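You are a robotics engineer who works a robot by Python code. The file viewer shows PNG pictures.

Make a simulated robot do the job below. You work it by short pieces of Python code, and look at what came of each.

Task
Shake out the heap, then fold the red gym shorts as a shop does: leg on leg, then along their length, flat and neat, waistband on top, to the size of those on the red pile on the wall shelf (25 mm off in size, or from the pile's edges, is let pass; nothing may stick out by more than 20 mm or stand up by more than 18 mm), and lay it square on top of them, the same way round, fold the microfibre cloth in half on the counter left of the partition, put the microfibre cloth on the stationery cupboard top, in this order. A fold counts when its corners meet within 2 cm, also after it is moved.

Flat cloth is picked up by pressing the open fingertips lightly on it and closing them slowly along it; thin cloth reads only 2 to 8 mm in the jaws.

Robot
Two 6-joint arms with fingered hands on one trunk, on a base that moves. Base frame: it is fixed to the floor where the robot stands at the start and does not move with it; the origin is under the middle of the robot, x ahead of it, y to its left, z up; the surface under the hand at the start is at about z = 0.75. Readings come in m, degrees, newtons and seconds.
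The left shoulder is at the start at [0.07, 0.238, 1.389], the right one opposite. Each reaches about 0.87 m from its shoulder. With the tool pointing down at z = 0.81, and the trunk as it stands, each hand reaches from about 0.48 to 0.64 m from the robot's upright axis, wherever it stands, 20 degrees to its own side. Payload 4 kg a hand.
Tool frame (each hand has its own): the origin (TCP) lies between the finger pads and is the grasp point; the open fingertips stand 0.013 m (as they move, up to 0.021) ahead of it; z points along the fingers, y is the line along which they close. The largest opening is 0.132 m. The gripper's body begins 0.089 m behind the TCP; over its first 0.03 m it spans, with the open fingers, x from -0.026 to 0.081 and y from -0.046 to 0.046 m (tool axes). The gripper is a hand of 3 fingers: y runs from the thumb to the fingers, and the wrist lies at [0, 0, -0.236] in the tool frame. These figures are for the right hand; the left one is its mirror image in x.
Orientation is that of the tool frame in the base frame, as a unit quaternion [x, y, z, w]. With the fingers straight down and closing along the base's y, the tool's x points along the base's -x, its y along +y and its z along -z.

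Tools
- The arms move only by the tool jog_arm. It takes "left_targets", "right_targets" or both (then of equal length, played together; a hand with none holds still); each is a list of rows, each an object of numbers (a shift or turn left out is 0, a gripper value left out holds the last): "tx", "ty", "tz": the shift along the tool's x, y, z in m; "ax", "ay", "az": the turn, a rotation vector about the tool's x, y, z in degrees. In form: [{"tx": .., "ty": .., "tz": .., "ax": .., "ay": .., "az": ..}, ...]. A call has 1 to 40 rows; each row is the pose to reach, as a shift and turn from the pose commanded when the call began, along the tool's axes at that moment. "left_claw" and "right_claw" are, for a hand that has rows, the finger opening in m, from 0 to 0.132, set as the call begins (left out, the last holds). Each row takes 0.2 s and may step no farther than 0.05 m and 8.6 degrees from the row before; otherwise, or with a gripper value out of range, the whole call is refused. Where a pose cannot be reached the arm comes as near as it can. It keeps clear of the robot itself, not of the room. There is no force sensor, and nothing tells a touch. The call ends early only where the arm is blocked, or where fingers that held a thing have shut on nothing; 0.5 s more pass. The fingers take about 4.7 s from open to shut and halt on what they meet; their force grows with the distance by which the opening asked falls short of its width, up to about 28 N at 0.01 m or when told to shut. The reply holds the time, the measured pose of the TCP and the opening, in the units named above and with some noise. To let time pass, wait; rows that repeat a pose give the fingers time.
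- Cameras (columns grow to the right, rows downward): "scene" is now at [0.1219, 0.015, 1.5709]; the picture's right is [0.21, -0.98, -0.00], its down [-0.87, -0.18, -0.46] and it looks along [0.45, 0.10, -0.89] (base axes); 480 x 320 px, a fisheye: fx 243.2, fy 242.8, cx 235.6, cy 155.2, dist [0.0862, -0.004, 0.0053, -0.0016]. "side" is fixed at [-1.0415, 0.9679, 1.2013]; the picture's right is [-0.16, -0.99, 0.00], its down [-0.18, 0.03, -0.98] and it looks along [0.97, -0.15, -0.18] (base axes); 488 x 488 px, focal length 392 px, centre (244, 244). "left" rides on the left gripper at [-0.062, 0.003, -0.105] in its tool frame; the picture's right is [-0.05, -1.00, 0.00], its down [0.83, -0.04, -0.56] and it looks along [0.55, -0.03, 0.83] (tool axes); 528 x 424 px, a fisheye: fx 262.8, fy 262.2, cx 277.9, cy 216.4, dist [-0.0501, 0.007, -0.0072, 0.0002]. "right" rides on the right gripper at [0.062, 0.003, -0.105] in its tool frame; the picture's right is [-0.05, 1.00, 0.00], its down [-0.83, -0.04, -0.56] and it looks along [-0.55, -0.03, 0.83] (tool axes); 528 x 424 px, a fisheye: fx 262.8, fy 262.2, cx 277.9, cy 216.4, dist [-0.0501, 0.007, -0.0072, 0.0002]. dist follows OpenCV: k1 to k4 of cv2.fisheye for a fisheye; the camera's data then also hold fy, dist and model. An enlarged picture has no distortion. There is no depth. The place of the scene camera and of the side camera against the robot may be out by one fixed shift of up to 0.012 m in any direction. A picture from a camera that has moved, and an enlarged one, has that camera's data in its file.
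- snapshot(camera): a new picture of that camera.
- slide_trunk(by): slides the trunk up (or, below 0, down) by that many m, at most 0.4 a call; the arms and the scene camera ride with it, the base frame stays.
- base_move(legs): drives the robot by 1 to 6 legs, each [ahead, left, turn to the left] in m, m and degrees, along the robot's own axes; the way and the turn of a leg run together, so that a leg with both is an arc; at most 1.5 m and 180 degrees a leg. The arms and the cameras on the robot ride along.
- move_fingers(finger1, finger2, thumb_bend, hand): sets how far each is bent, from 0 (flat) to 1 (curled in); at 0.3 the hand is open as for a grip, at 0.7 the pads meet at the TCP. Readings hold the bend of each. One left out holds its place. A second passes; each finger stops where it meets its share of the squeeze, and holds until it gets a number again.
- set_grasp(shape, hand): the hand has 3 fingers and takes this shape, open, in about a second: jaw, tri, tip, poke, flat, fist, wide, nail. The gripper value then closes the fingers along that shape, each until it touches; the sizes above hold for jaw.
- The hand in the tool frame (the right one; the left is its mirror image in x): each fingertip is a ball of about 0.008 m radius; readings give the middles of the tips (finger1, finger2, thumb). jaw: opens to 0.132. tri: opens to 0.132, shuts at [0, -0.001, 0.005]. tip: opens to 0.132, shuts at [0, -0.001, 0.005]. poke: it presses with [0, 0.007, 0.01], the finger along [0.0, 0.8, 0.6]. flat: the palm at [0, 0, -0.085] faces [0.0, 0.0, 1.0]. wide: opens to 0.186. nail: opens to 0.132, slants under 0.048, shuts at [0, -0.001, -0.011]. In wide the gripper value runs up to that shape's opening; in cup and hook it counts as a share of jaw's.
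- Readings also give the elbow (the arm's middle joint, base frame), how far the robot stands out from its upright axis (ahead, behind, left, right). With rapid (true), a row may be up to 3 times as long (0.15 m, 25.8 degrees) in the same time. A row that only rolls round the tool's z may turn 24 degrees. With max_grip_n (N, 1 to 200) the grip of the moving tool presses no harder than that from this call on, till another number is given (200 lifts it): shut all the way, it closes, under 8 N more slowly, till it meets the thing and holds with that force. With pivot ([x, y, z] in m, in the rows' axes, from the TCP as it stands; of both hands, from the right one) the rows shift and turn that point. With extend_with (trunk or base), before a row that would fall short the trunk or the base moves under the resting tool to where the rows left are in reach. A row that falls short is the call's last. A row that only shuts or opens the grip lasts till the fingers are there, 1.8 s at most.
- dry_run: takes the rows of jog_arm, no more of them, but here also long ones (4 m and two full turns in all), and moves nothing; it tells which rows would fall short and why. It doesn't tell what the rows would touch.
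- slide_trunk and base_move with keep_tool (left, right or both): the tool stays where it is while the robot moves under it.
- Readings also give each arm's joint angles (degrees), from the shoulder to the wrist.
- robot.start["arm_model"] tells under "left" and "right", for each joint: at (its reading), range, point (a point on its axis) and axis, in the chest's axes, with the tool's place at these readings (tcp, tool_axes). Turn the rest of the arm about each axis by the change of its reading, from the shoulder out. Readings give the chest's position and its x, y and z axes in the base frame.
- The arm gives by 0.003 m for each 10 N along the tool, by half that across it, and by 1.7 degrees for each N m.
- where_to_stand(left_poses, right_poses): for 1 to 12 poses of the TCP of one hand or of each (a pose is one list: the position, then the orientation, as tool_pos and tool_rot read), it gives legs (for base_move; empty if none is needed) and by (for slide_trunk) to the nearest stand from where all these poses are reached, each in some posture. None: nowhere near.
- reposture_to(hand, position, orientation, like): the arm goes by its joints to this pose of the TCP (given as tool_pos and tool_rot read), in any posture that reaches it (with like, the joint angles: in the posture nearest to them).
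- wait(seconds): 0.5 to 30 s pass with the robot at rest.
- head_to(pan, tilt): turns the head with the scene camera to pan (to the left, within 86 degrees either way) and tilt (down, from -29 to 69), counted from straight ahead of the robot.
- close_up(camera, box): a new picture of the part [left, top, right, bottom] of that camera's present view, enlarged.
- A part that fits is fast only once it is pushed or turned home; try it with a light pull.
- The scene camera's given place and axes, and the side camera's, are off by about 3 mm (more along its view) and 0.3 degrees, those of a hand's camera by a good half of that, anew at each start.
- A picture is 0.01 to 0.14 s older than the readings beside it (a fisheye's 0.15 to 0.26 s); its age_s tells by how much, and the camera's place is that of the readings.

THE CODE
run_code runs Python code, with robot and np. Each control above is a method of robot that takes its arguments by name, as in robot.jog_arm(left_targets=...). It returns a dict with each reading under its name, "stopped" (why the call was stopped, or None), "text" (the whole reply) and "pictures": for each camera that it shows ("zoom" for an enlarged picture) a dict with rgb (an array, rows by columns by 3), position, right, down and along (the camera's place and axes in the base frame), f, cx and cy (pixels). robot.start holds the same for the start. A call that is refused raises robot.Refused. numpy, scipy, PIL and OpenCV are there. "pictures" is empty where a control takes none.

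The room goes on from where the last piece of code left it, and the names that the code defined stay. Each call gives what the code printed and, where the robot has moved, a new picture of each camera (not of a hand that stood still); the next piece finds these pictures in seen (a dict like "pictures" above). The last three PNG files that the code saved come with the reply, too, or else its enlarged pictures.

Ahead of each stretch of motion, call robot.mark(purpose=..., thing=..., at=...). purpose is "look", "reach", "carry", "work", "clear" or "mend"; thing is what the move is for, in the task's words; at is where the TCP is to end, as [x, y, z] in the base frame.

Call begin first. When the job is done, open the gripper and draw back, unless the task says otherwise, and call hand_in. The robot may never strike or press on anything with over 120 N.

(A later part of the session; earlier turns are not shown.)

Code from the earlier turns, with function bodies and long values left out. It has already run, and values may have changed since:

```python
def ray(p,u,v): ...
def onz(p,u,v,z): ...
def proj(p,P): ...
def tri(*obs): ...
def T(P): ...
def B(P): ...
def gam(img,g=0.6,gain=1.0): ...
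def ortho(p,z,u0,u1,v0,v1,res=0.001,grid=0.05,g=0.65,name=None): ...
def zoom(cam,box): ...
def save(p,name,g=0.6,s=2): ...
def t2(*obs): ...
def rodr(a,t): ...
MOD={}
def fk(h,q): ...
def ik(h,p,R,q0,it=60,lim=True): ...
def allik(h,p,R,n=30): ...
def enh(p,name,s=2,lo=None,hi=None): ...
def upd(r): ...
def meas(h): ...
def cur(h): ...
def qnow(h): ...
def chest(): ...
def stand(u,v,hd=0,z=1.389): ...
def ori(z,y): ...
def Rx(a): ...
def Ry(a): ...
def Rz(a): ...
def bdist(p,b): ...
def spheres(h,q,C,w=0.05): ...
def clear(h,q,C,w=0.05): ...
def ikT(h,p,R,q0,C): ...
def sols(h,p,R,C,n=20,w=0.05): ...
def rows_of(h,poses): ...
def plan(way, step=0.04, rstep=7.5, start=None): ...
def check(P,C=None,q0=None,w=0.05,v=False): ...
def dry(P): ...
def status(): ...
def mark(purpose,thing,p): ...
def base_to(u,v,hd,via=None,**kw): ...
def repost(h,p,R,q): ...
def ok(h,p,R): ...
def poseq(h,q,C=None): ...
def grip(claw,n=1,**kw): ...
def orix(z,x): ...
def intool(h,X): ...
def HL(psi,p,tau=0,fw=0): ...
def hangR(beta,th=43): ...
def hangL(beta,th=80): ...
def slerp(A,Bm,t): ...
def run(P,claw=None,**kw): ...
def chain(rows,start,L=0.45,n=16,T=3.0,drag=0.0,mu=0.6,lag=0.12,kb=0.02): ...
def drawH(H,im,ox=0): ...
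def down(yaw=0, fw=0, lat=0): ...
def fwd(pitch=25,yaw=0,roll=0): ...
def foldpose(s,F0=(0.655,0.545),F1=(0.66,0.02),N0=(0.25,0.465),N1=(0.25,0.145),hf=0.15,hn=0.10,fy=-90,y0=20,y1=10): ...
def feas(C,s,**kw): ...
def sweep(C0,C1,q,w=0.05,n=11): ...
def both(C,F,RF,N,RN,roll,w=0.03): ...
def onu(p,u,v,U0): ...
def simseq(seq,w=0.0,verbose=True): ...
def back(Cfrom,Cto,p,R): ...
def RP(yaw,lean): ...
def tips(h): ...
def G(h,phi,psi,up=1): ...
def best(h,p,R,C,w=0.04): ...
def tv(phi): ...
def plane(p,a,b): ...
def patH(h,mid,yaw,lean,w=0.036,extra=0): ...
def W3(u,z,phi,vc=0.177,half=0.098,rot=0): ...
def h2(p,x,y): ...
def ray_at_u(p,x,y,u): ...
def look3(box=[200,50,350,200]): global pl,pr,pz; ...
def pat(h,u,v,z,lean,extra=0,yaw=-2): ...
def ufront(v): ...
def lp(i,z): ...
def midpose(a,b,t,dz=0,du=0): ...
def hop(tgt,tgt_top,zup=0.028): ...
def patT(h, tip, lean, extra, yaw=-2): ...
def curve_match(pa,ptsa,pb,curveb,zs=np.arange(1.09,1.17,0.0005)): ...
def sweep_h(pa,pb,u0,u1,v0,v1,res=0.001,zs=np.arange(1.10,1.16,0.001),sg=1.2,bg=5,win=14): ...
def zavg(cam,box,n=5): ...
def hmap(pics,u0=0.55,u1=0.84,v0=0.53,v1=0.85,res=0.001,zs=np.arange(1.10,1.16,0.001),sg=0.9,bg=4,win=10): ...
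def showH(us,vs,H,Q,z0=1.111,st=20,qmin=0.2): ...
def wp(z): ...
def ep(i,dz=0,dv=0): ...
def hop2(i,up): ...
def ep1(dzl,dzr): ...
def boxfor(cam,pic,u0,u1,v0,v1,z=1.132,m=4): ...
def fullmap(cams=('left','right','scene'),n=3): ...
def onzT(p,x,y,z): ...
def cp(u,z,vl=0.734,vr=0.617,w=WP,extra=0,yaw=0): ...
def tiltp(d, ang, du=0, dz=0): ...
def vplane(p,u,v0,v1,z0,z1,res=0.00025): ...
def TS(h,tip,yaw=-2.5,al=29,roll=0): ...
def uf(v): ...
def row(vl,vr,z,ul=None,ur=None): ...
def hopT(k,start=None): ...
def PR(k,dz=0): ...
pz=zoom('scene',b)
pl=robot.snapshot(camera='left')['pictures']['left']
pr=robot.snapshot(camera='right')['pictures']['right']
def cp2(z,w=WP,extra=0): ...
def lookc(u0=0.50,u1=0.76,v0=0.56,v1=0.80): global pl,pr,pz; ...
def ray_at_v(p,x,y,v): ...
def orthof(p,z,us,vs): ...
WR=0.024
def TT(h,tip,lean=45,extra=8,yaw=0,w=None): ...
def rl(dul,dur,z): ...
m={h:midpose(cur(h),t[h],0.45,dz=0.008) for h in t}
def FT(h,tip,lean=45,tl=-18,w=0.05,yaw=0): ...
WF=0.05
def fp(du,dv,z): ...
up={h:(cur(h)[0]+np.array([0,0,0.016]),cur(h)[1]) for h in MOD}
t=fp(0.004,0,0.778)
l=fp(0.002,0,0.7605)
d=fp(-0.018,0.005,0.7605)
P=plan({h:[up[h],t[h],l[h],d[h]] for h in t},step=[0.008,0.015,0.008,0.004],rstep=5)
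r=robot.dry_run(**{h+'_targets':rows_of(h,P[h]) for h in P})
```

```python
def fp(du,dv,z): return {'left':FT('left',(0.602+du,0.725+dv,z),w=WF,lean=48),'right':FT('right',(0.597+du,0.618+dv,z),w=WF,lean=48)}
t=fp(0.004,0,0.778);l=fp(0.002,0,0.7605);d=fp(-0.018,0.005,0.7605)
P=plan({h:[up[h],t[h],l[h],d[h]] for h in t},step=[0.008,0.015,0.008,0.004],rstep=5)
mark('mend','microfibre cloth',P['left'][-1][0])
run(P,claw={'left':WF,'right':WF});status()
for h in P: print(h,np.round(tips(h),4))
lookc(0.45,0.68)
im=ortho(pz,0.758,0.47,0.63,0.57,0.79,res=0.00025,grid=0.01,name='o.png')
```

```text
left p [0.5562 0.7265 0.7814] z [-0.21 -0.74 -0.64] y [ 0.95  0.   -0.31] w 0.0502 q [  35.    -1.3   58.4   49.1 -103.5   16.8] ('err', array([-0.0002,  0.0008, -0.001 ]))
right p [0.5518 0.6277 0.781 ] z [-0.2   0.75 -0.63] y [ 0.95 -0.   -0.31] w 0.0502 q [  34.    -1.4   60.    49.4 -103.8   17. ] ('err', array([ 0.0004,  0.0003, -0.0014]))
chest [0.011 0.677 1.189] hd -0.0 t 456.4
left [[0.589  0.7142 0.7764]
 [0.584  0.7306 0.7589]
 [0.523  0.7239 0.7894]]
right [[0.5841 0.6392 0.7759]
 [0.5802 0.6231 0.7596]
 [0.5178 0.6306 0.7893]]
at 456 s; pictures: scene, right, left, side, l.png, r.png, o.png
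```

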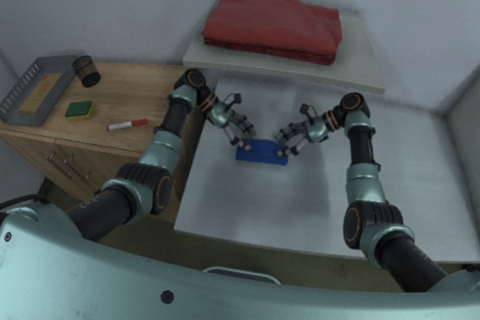

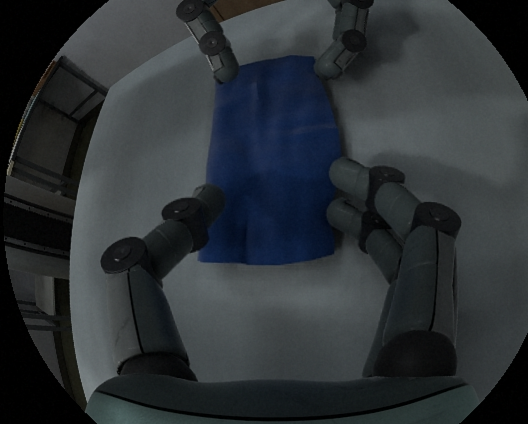

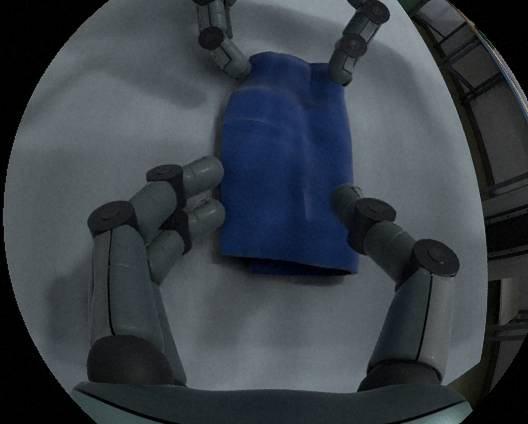

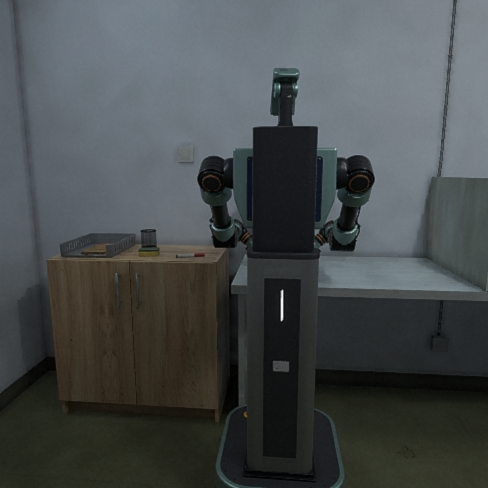

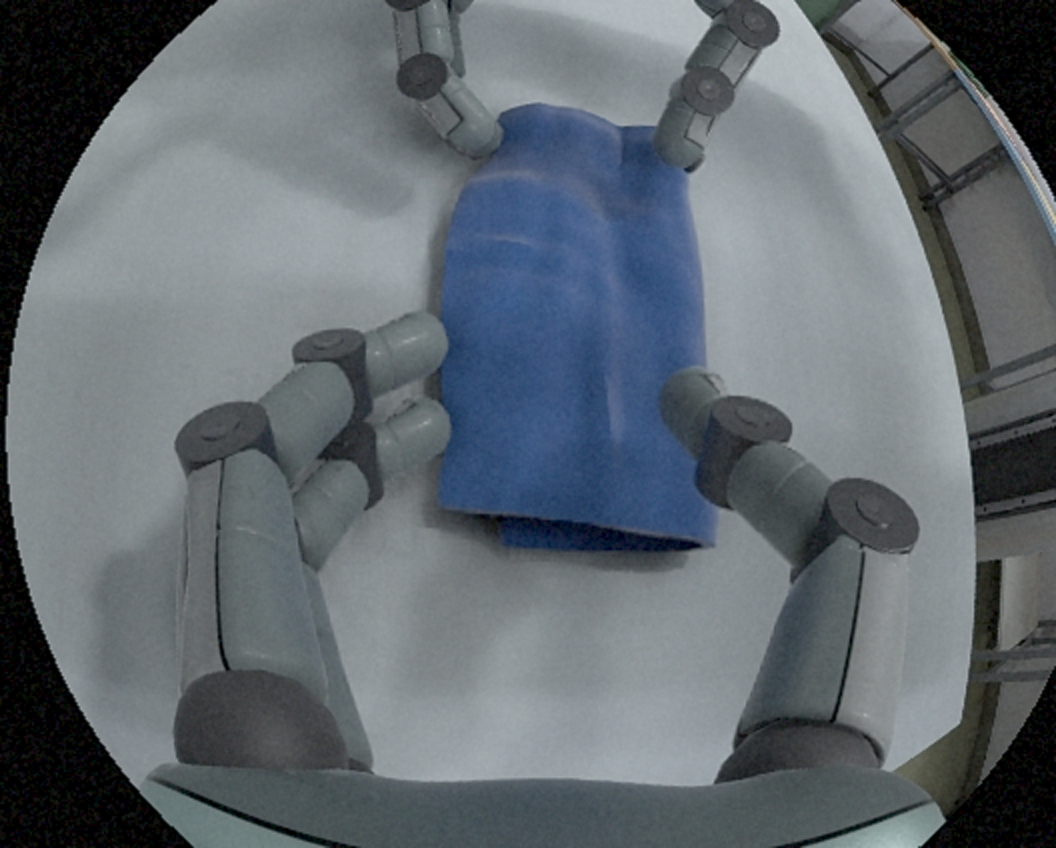

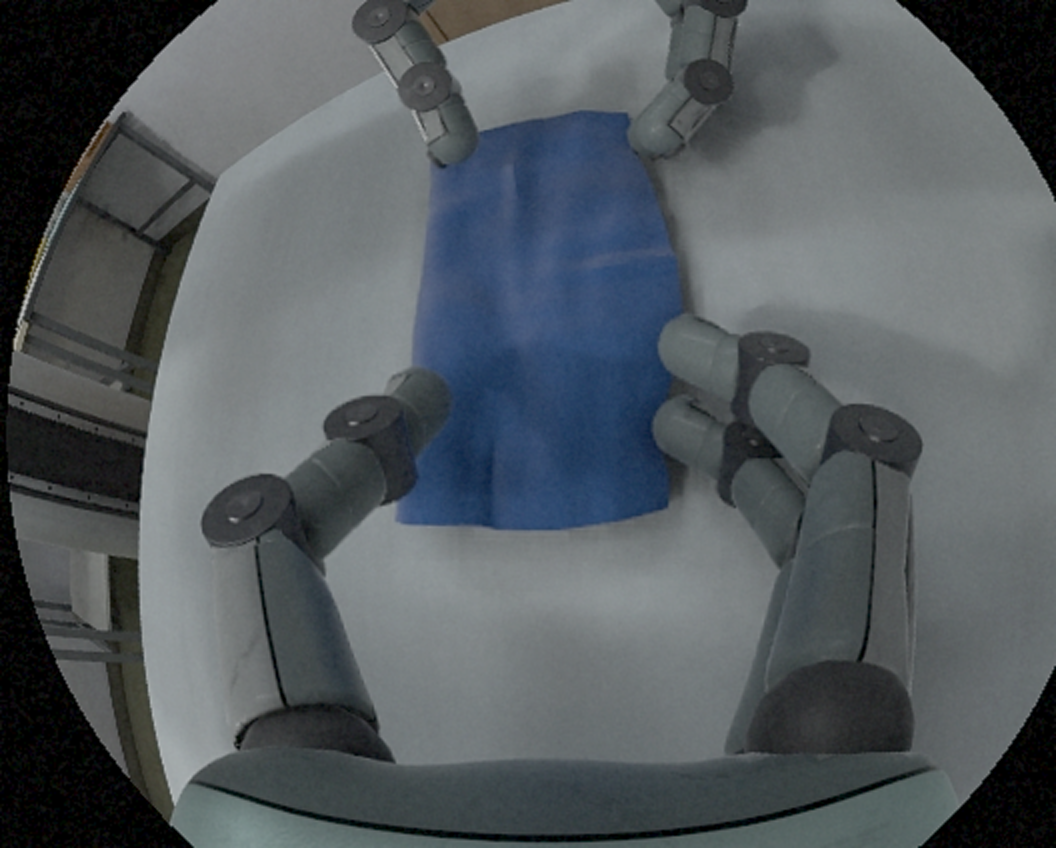

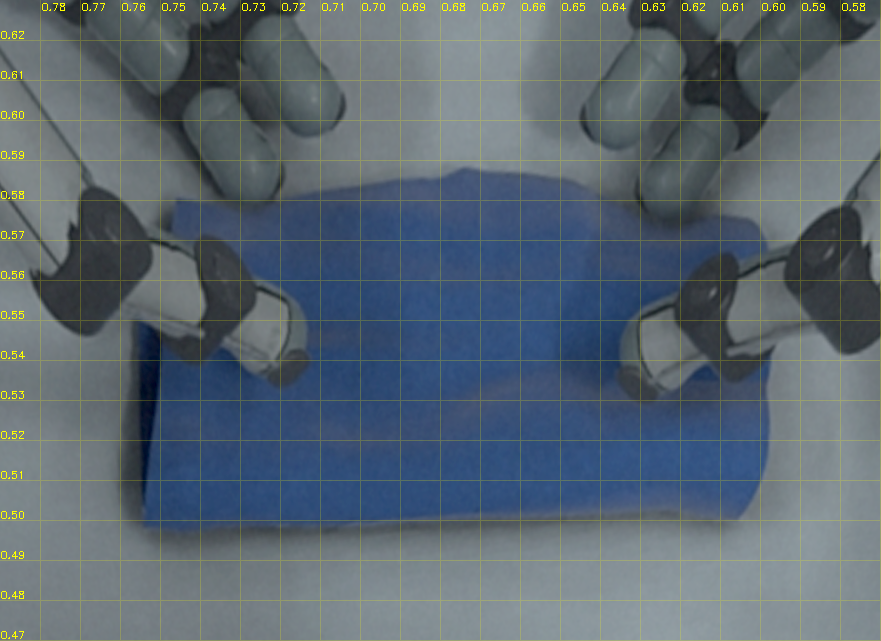

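```python
print('botL',onzT(pl,501,547,0.756),'topL',t2(h2(pl,439,508),h2(pr,628,113)),onzT(pl,439,508,0.758),'topR',onzT(pr,667,506,0.758),'foldL',onzT(pl,716,546,0.757),'foldR',onzT(pr,397,521,0.76))
```

```text
botL [0.561 0.759 0.756] topL (array([0.577 , 0.75  , 0.7551]), [0.0013, 0.0013]) [0.579 0.75  0.758] topR [0.572 0.604 0.758] foldL [0.493 0.757 0.757] foldR [0.49  0.605 0.76 ]
at 456 s; pictures: none, as the robot has not moved
```

```python
d={'left':fp(-0.0325,0.010,0.761)['left'],'right':fp(-0.034,0.010,0.761)['right']}
P=plan({h:[d[h]] for h in d},step=0.003);check(P,w=WF)
mark('mend','microfibre cloth',P['left'][-1][0])
run(P);status()
for h in P: print(h,np.round(tips(h),4))
lookc(0.45,0.68)
im=ortho(pz,0.758,0.47,0.63,0.57,0.79,res=0.00025,grid=0.01,name='o.png')
```

```text
left rows 6 ikerr 0.0000 maxdq 1 clear (0.068, 'counter', 'palm', 0) qend [  32.   -1.   63.   50. -105.   18.]
right rows 6 ikerr 0.0000 maxdq 1 clear (0.068, 'counter', 'palm', 0) qend [  31.   -2.   65.   49. -105.   19.]
arm-arm 0.077
left p [0.5409 0.7311 0.7816] z [-0.21 -0.74 -0.64] y [ 0.95  0.   -0.31] w 0.0505 q [  31.6   -0.8   64.1   49.9 -105.2   18.4] ('err', array([-0.001 ,  0.0004, -0.0013]))
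right p [0.5353 0.6325 0.7816] z [-0.21  0.75 -0.63] y [ 0.95  0.   -0.31] w 0.0502 q [  30.3   -2.    66.    49.3 -105.1   19. ] ('err', array([-0.0001,  0.0002, -0.0013]))
chest [0.011 0.677 1.189] hd -0.0 t 458.0
left [[0.5737 0.7188 0.7766]
 [0.5686 0.7352 0.7591]
 [0.5076 0.7285 0.7896]]
right [[0.5676 0.6441 0.7764]
 [0.5636 0.628  0.7601]
 [0.5013 0.6354 0.79  ]]
at 458 s; pictures: scene, right, left, side, l.png, r.png, o.png
```

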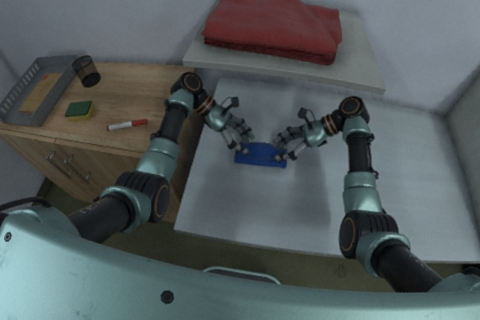

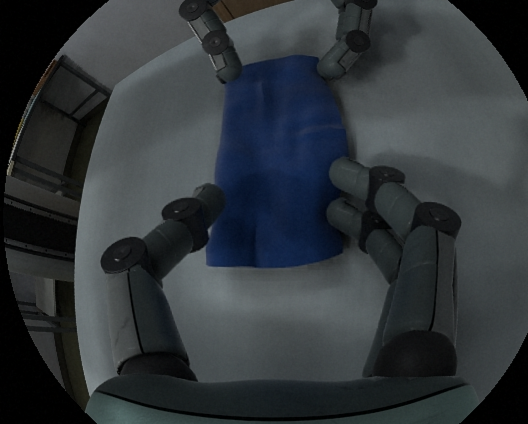

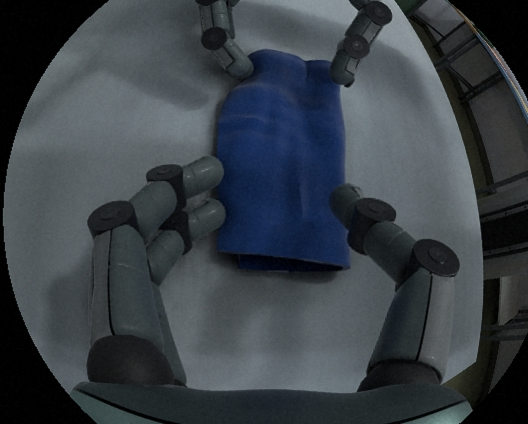

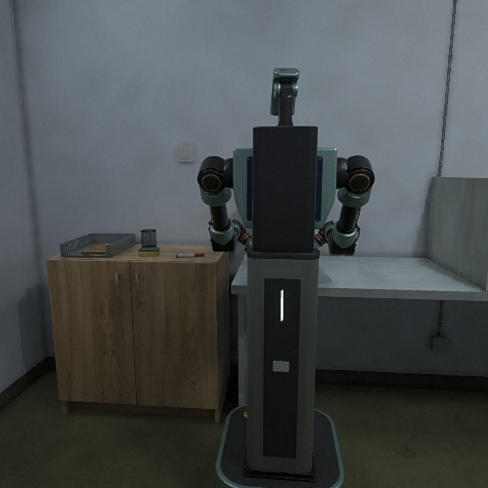

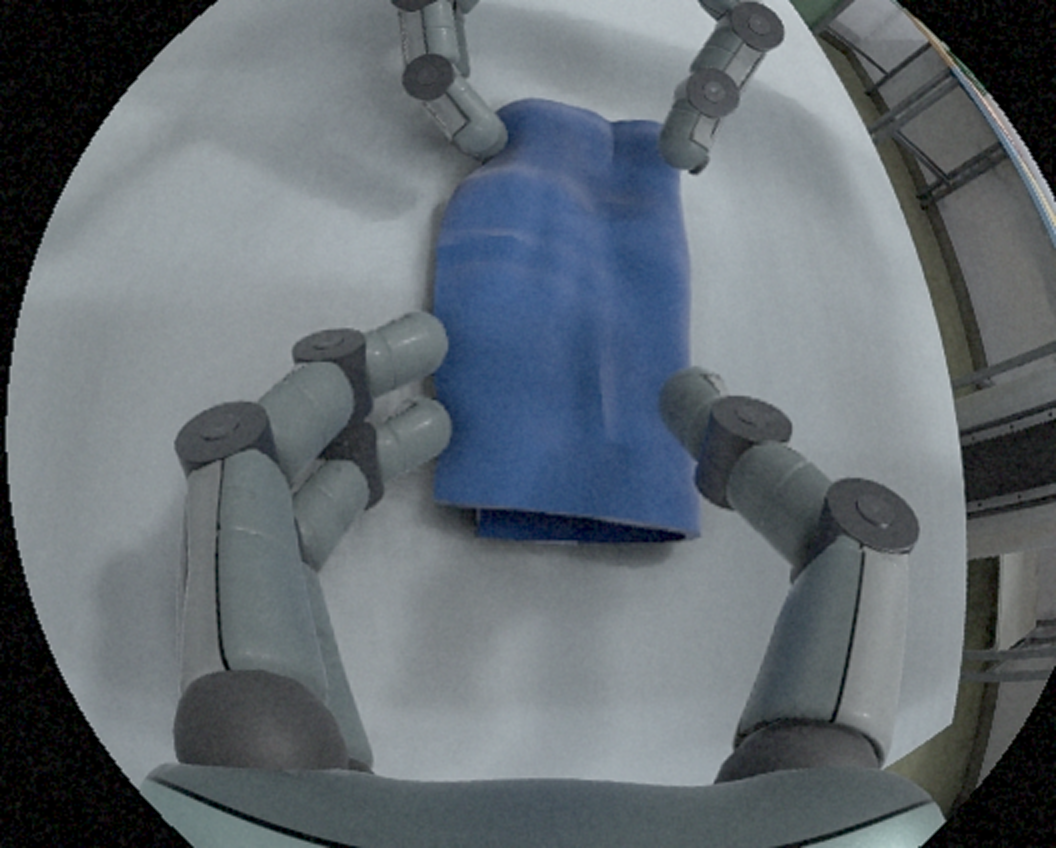

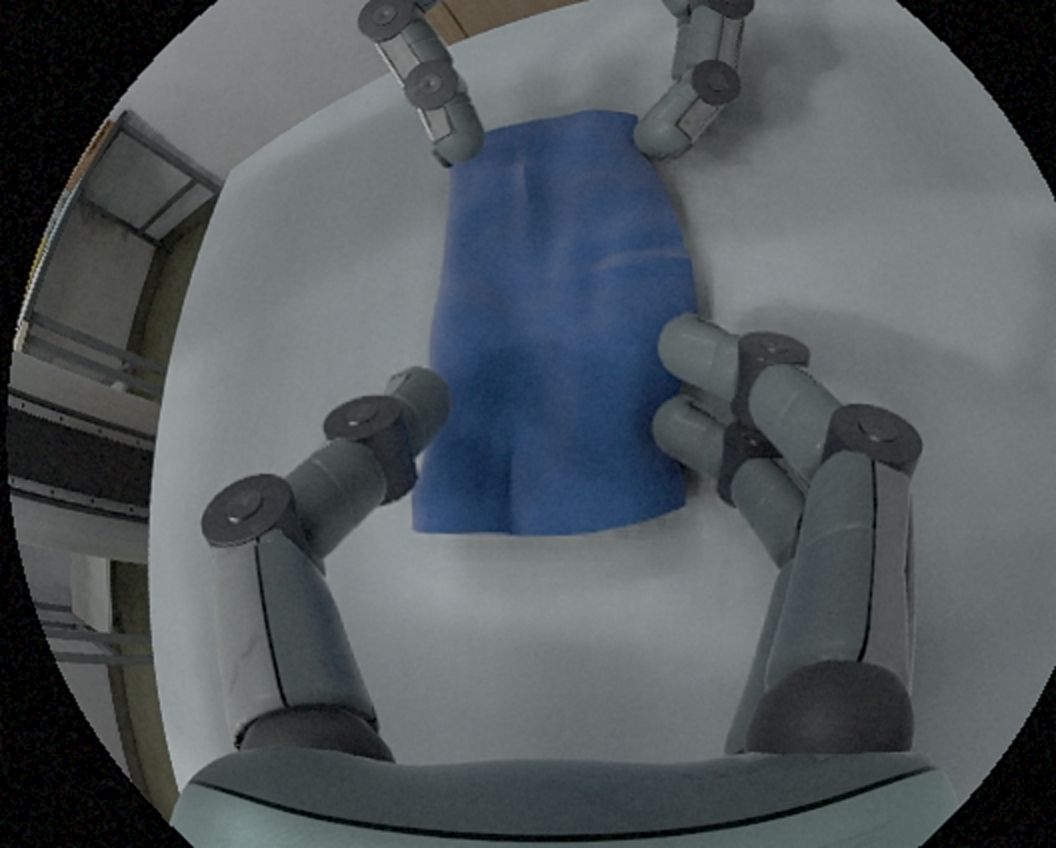

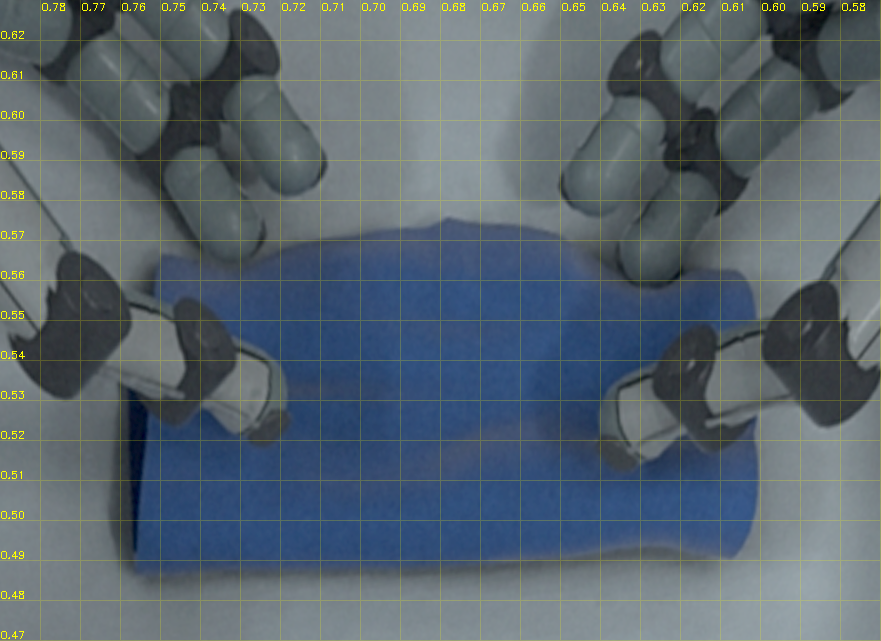

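```python
print('botL',onzT(pl,477,536,0.756),'topL',t2(h2(pl,434,502),h2(pr,636,116)),onzT(pl,434,502,0.758),'topR',onzT(pr,685,506,0.758),'foldL',onzT(pl,700,537,0.757),'foldR',onzT(pr,414,530,0.76))
for n,(x,y) in dict(a=(590,112),b=(560,118),c=(490,128)).items():print(n,ray_at_v(pr,x,y,0.753))
for n,(x,y) in dict(a=(505,108),b=(535,99),c=(580,108),d=(611,124),e=(660,122)).items():print(n,ray_at_v(pl,x,y,0.604))
```

```text
botL [0.553 0.761 0.756] topL (array([0.563 , 0.7531, 0.7543]), [0.0014, 0.0014]) [0.565 0.753 0.758] topR [0.56  0.608 0.758] foldL [0.484 0.759 0.757] foldR [0.48  0.606 0.76 ]
a [0.5455 0.753  0.762 ]
b [0.5339 0.753  0.7629]
c [0.5074 0.753  0.7686]
a [0.5577 0.604  0.7558]
b [0.5483 0.604  0.7644]
c [0.5307 0.604  0.7662]
d [0.5161 0.604  0.763 ]
e [0.4993 0.604  0.773 ]
at 458 s; pictures: none, as the robot has not moved
```

```python
a={'left':fp(-0.0355,0.011,0.766)['left'],'right':fp(-0.037,0.011,0.7655)['right']}
d={'left':fp(-0.043,0.014,0.7675)['left'],'right':fp(-0.043,0.014,0.767)['right']}
P=plan({h:[a[h],d[h]] for h in d},step=0.003);check(P,w=WF)
mark('mend','microfibre cloth',P['left'][-1][0])
run(P);status()
for h in P: print(h,np.round(tips(h),4))
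lookc(0.45,0.68)
im=ortho(pz,0.758,0.47,0.63,0.57,0.79,res=0.00025,grid=0.01,name='o.png')
```

```text
left rows 5 ikerr 0.0000 maxdq 1 clear (0.071, 'counter', 'palm', 0) qend [  30.   -0.   68.   51. -107.   20.]
right rows 5 ikerr 0.0000 maxdq 1 clear (0.066, 'shelf', 'wrist', 3) qend [  29.   -3.   69.   49. -106.   21.]
arm-arm 0.077
left p [0.5313 0.7352 0.7884] z [-0.21 -0.74 -0.64] y [ 0.95  0.   -0.31] w 0.0505 q [  29.5   -0.4   68.6   50.8 -107.    20.3] ('err', array([-0.0001,  0.0006, -0.001 ]))
right p [0.5267 0.6367 0.7878] z [-0.21  0.75 -0.63] y [ 0.95  0.   -0.31] w 0.0502 q [  28.5   -2.6   69.9   49.1 -106.4   20.8] ('err', array([ 0.0003,  0.0004, -0.0011]))
chest [0.011 0.677 1.189] hd -0.0 t 459.3
left [[0.5641 0.7229 0.7834]
 [0.5591 0.7394 0.7659]
 [0.4981 0.7327 0.7964]]
right [[0.559  0.6483 0.7826]
 [0.555  0.6322 0.7663]
 [0.4927 0.6396 0.7962]]
at 459 s; pictures: scene, right, left, side, l.png, r.png, o.png
```

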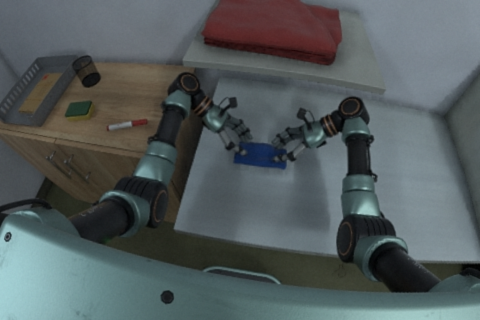

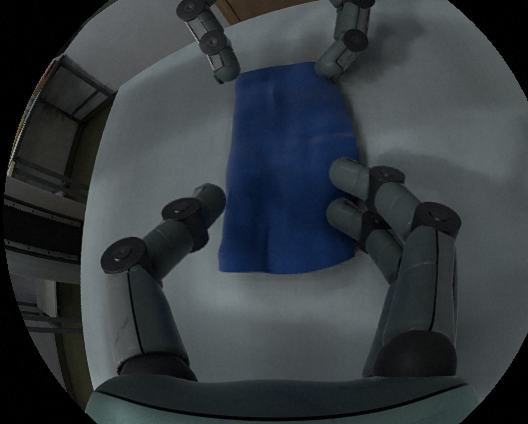

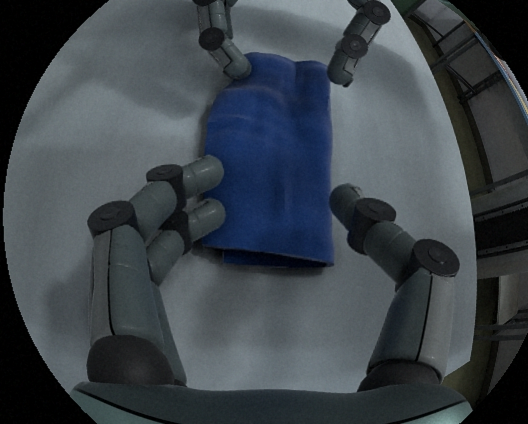

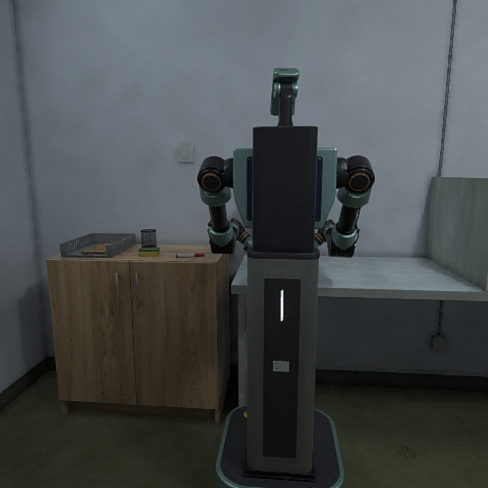

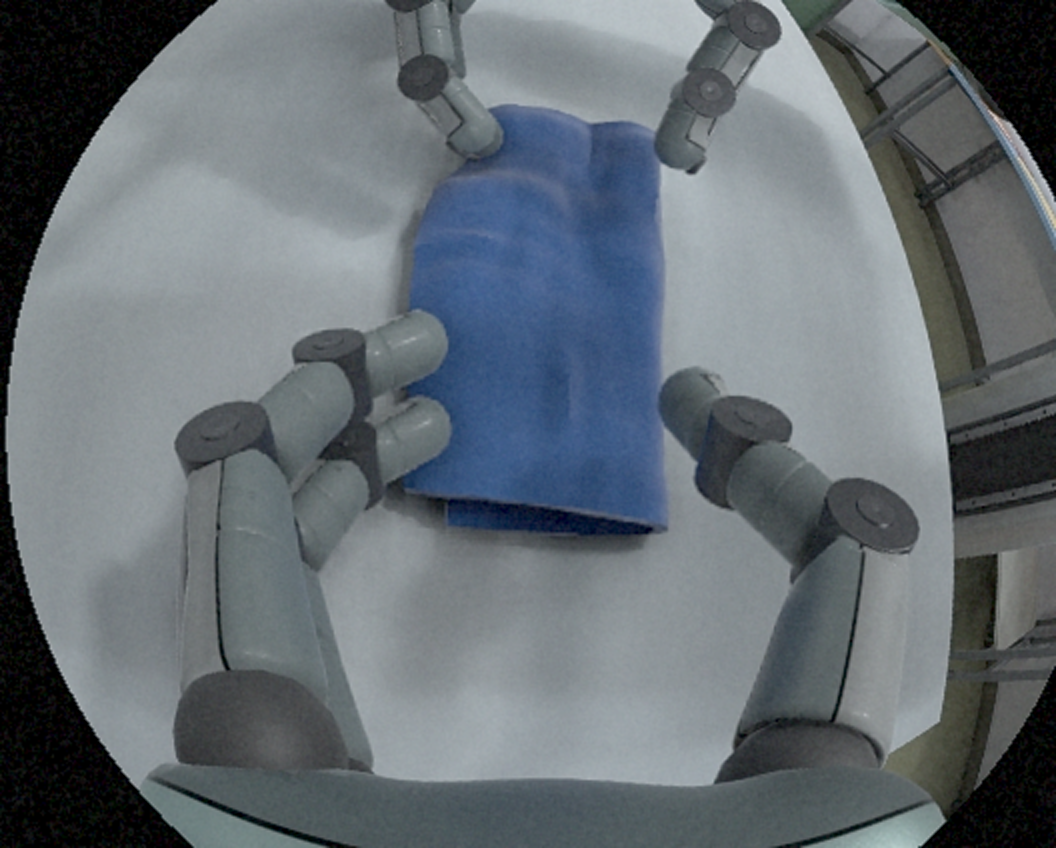

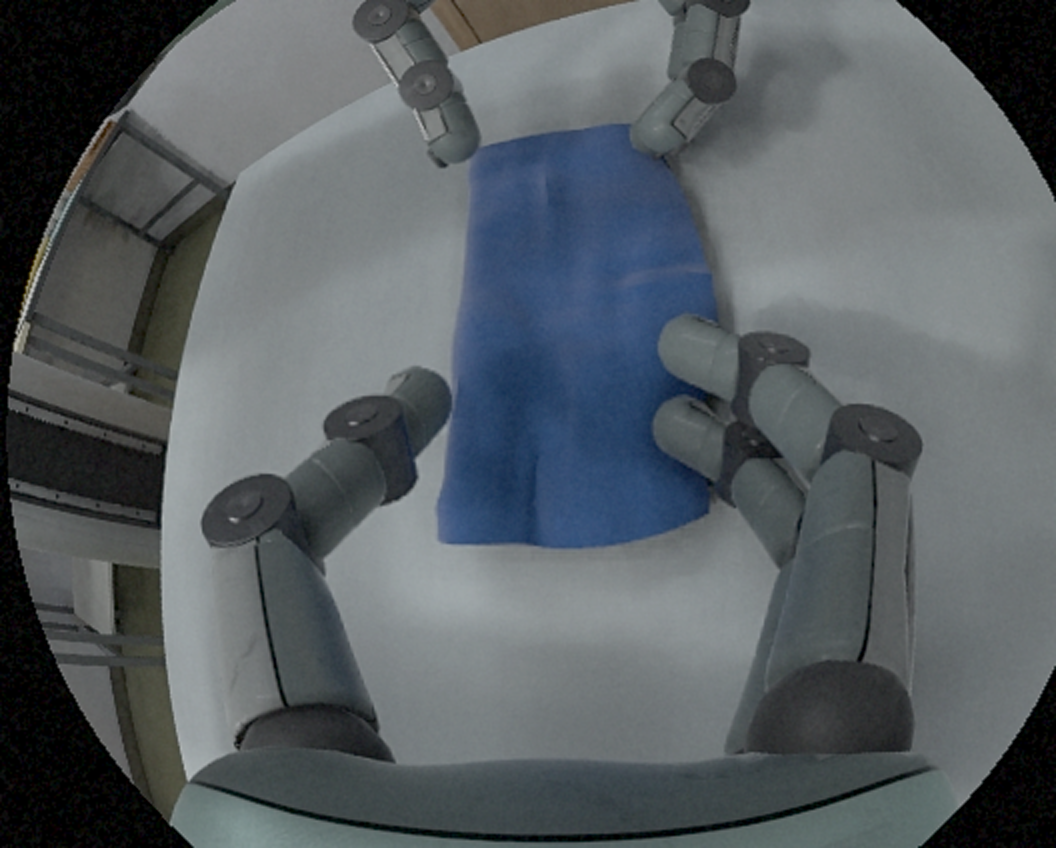

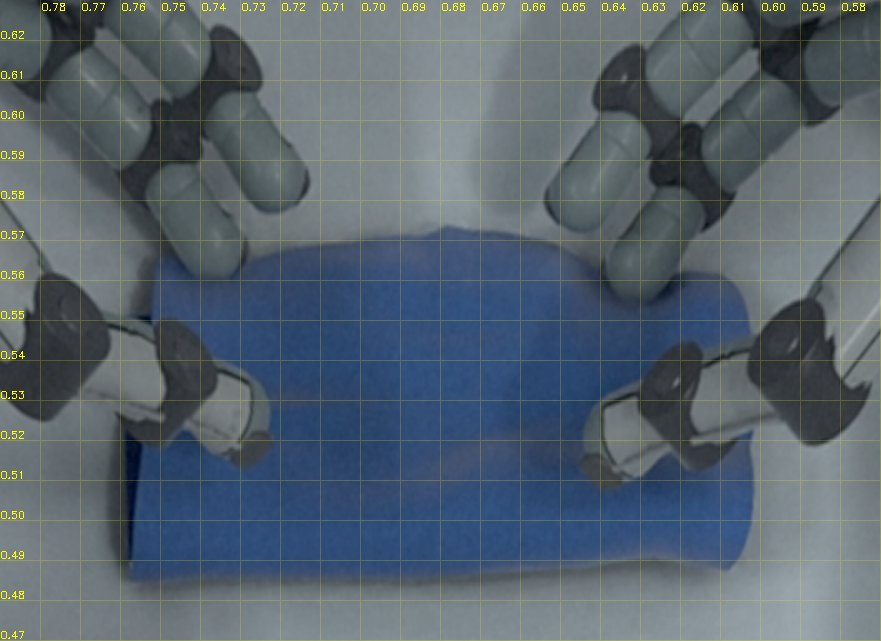

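```python
import inspect
status()
lookc(0.44,0.62,0.57,0.80)
```

```text
left p [0.5313 0.7352 0.7884] z [-0.21 -0.74 -0.64] y [ 0.95  0.   -0.31] w 0.0505 q [  29.5   -0.4   68.6   50.8 -107.    20.3] ('err', array([-0.0001,  0.0006, -0.001 ]))
right p [0.5267 0.6367 0.7878] z [-0.21  0.75 -0.63] y [ 0.95  0.   -0.31] w 0.0502 q [  28.5   -2.6   69.9   49.1 -106.4   20.8] ('err', array([ 0.0003,  0.0004, -0.0011]))
chest [0.011 0.677 1.189] hd -0.0 t 459.3
at 459 s; pictures: z.png, l.png, r.png
```

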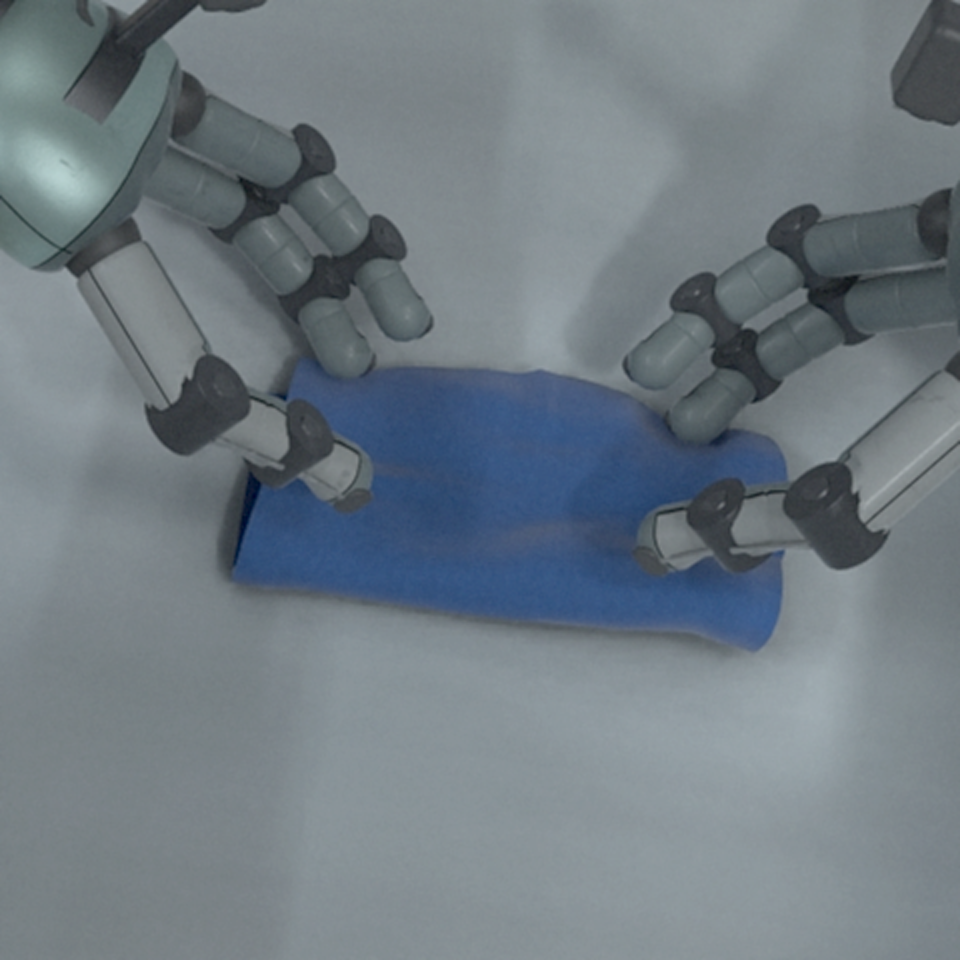

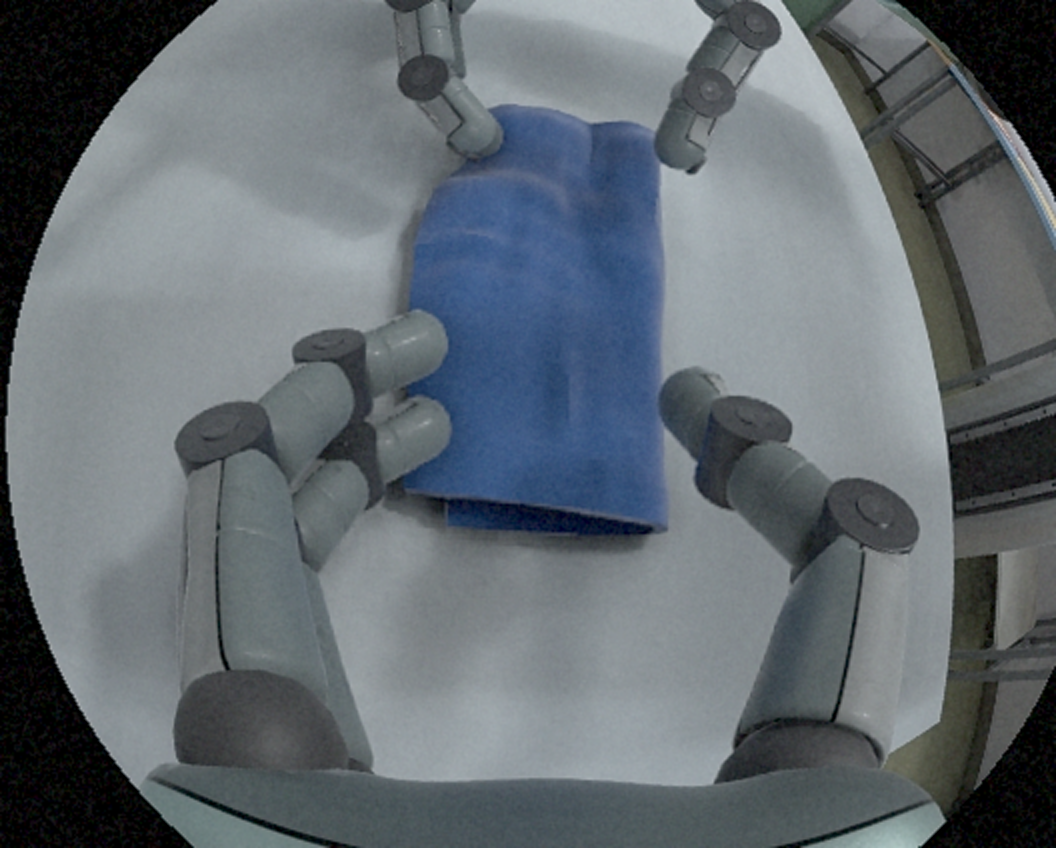

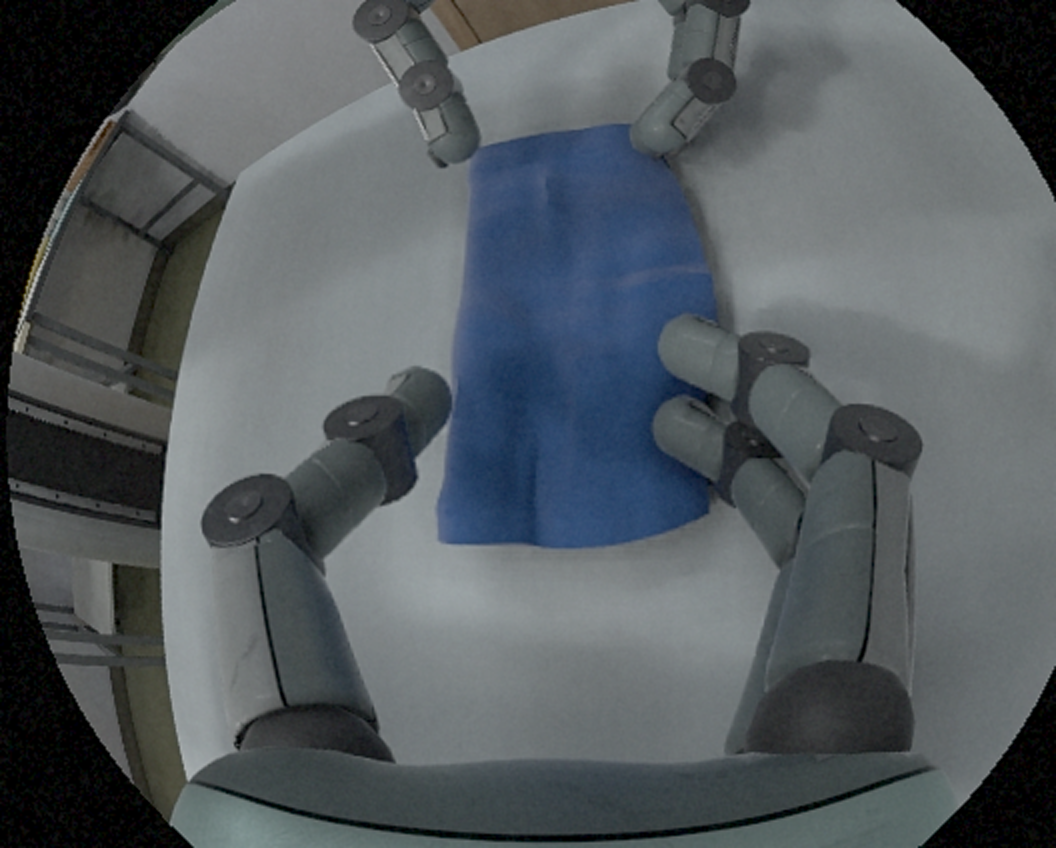

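```python
for z in (0.757,0.762): print(z,onzT(pl,405,491,z),onzT(pl,448,526,z-0.003))
pL,RL=cur('left');pR,RR=cur('right')
W={'left':[(pL+[0.003,0,0.012],RL),(pL+[0.003,0.075,0.025],RL)],'right':[(pR+[0.003,0,0.012],RR),(pR+[0.003,-0.085,0.025],RR)]}
P=plan(W,step=0.025);check(P,w=0.05)
mark('clear','microfibre cloth',W['left'][-1][0])
run(P);status();lookc(0.44,0.62,0.57,0.80)
```

```text
0.757 [0.563 0.755 0.757] [0.55  0.763 0.754]
0.762 [0.563 0.755 0.762] [0.55  0.763 0.759]
left rows 5 ikerr 0.0002 maxdq 2 clear (0.062, 'shelf', 'wrist', 0) qend [  32.    9.   69.   59. -111.   20.]
right rows 5 ikerr 0.0002 maxdq 3 clear (0.05, 'shelf', 'wrist', 2) qend [  30.    8.   71.   59. -111.   21.]
arm-arm 0.077
left p [0.5336 0.8104 0.814 ] z [-0.21 -0.74 -0.64] y [ 0.95  0.   -0.31] w 0.0505 q [  30.9    9.1   70.2   59.8 -111.5   20.7] ('err', array([-0.0008,  0.0007, -0.0004]))
right p [0.5297 0.5513 0.8131] z [-0.21  0.75 -0.63] y [ 0.95  0.   -0.31] w 0.0502 q [  29.9    8.2   71.7   59.6 -111.2   21.2] ('err', array([ 0.0003,  0.    , -0.0008]))
chest [0.011 0.677 1.189] hd -0.0 t 460.9
at 461 s; pictures: scene, right, left, side, z.png, l.png, r.png
```

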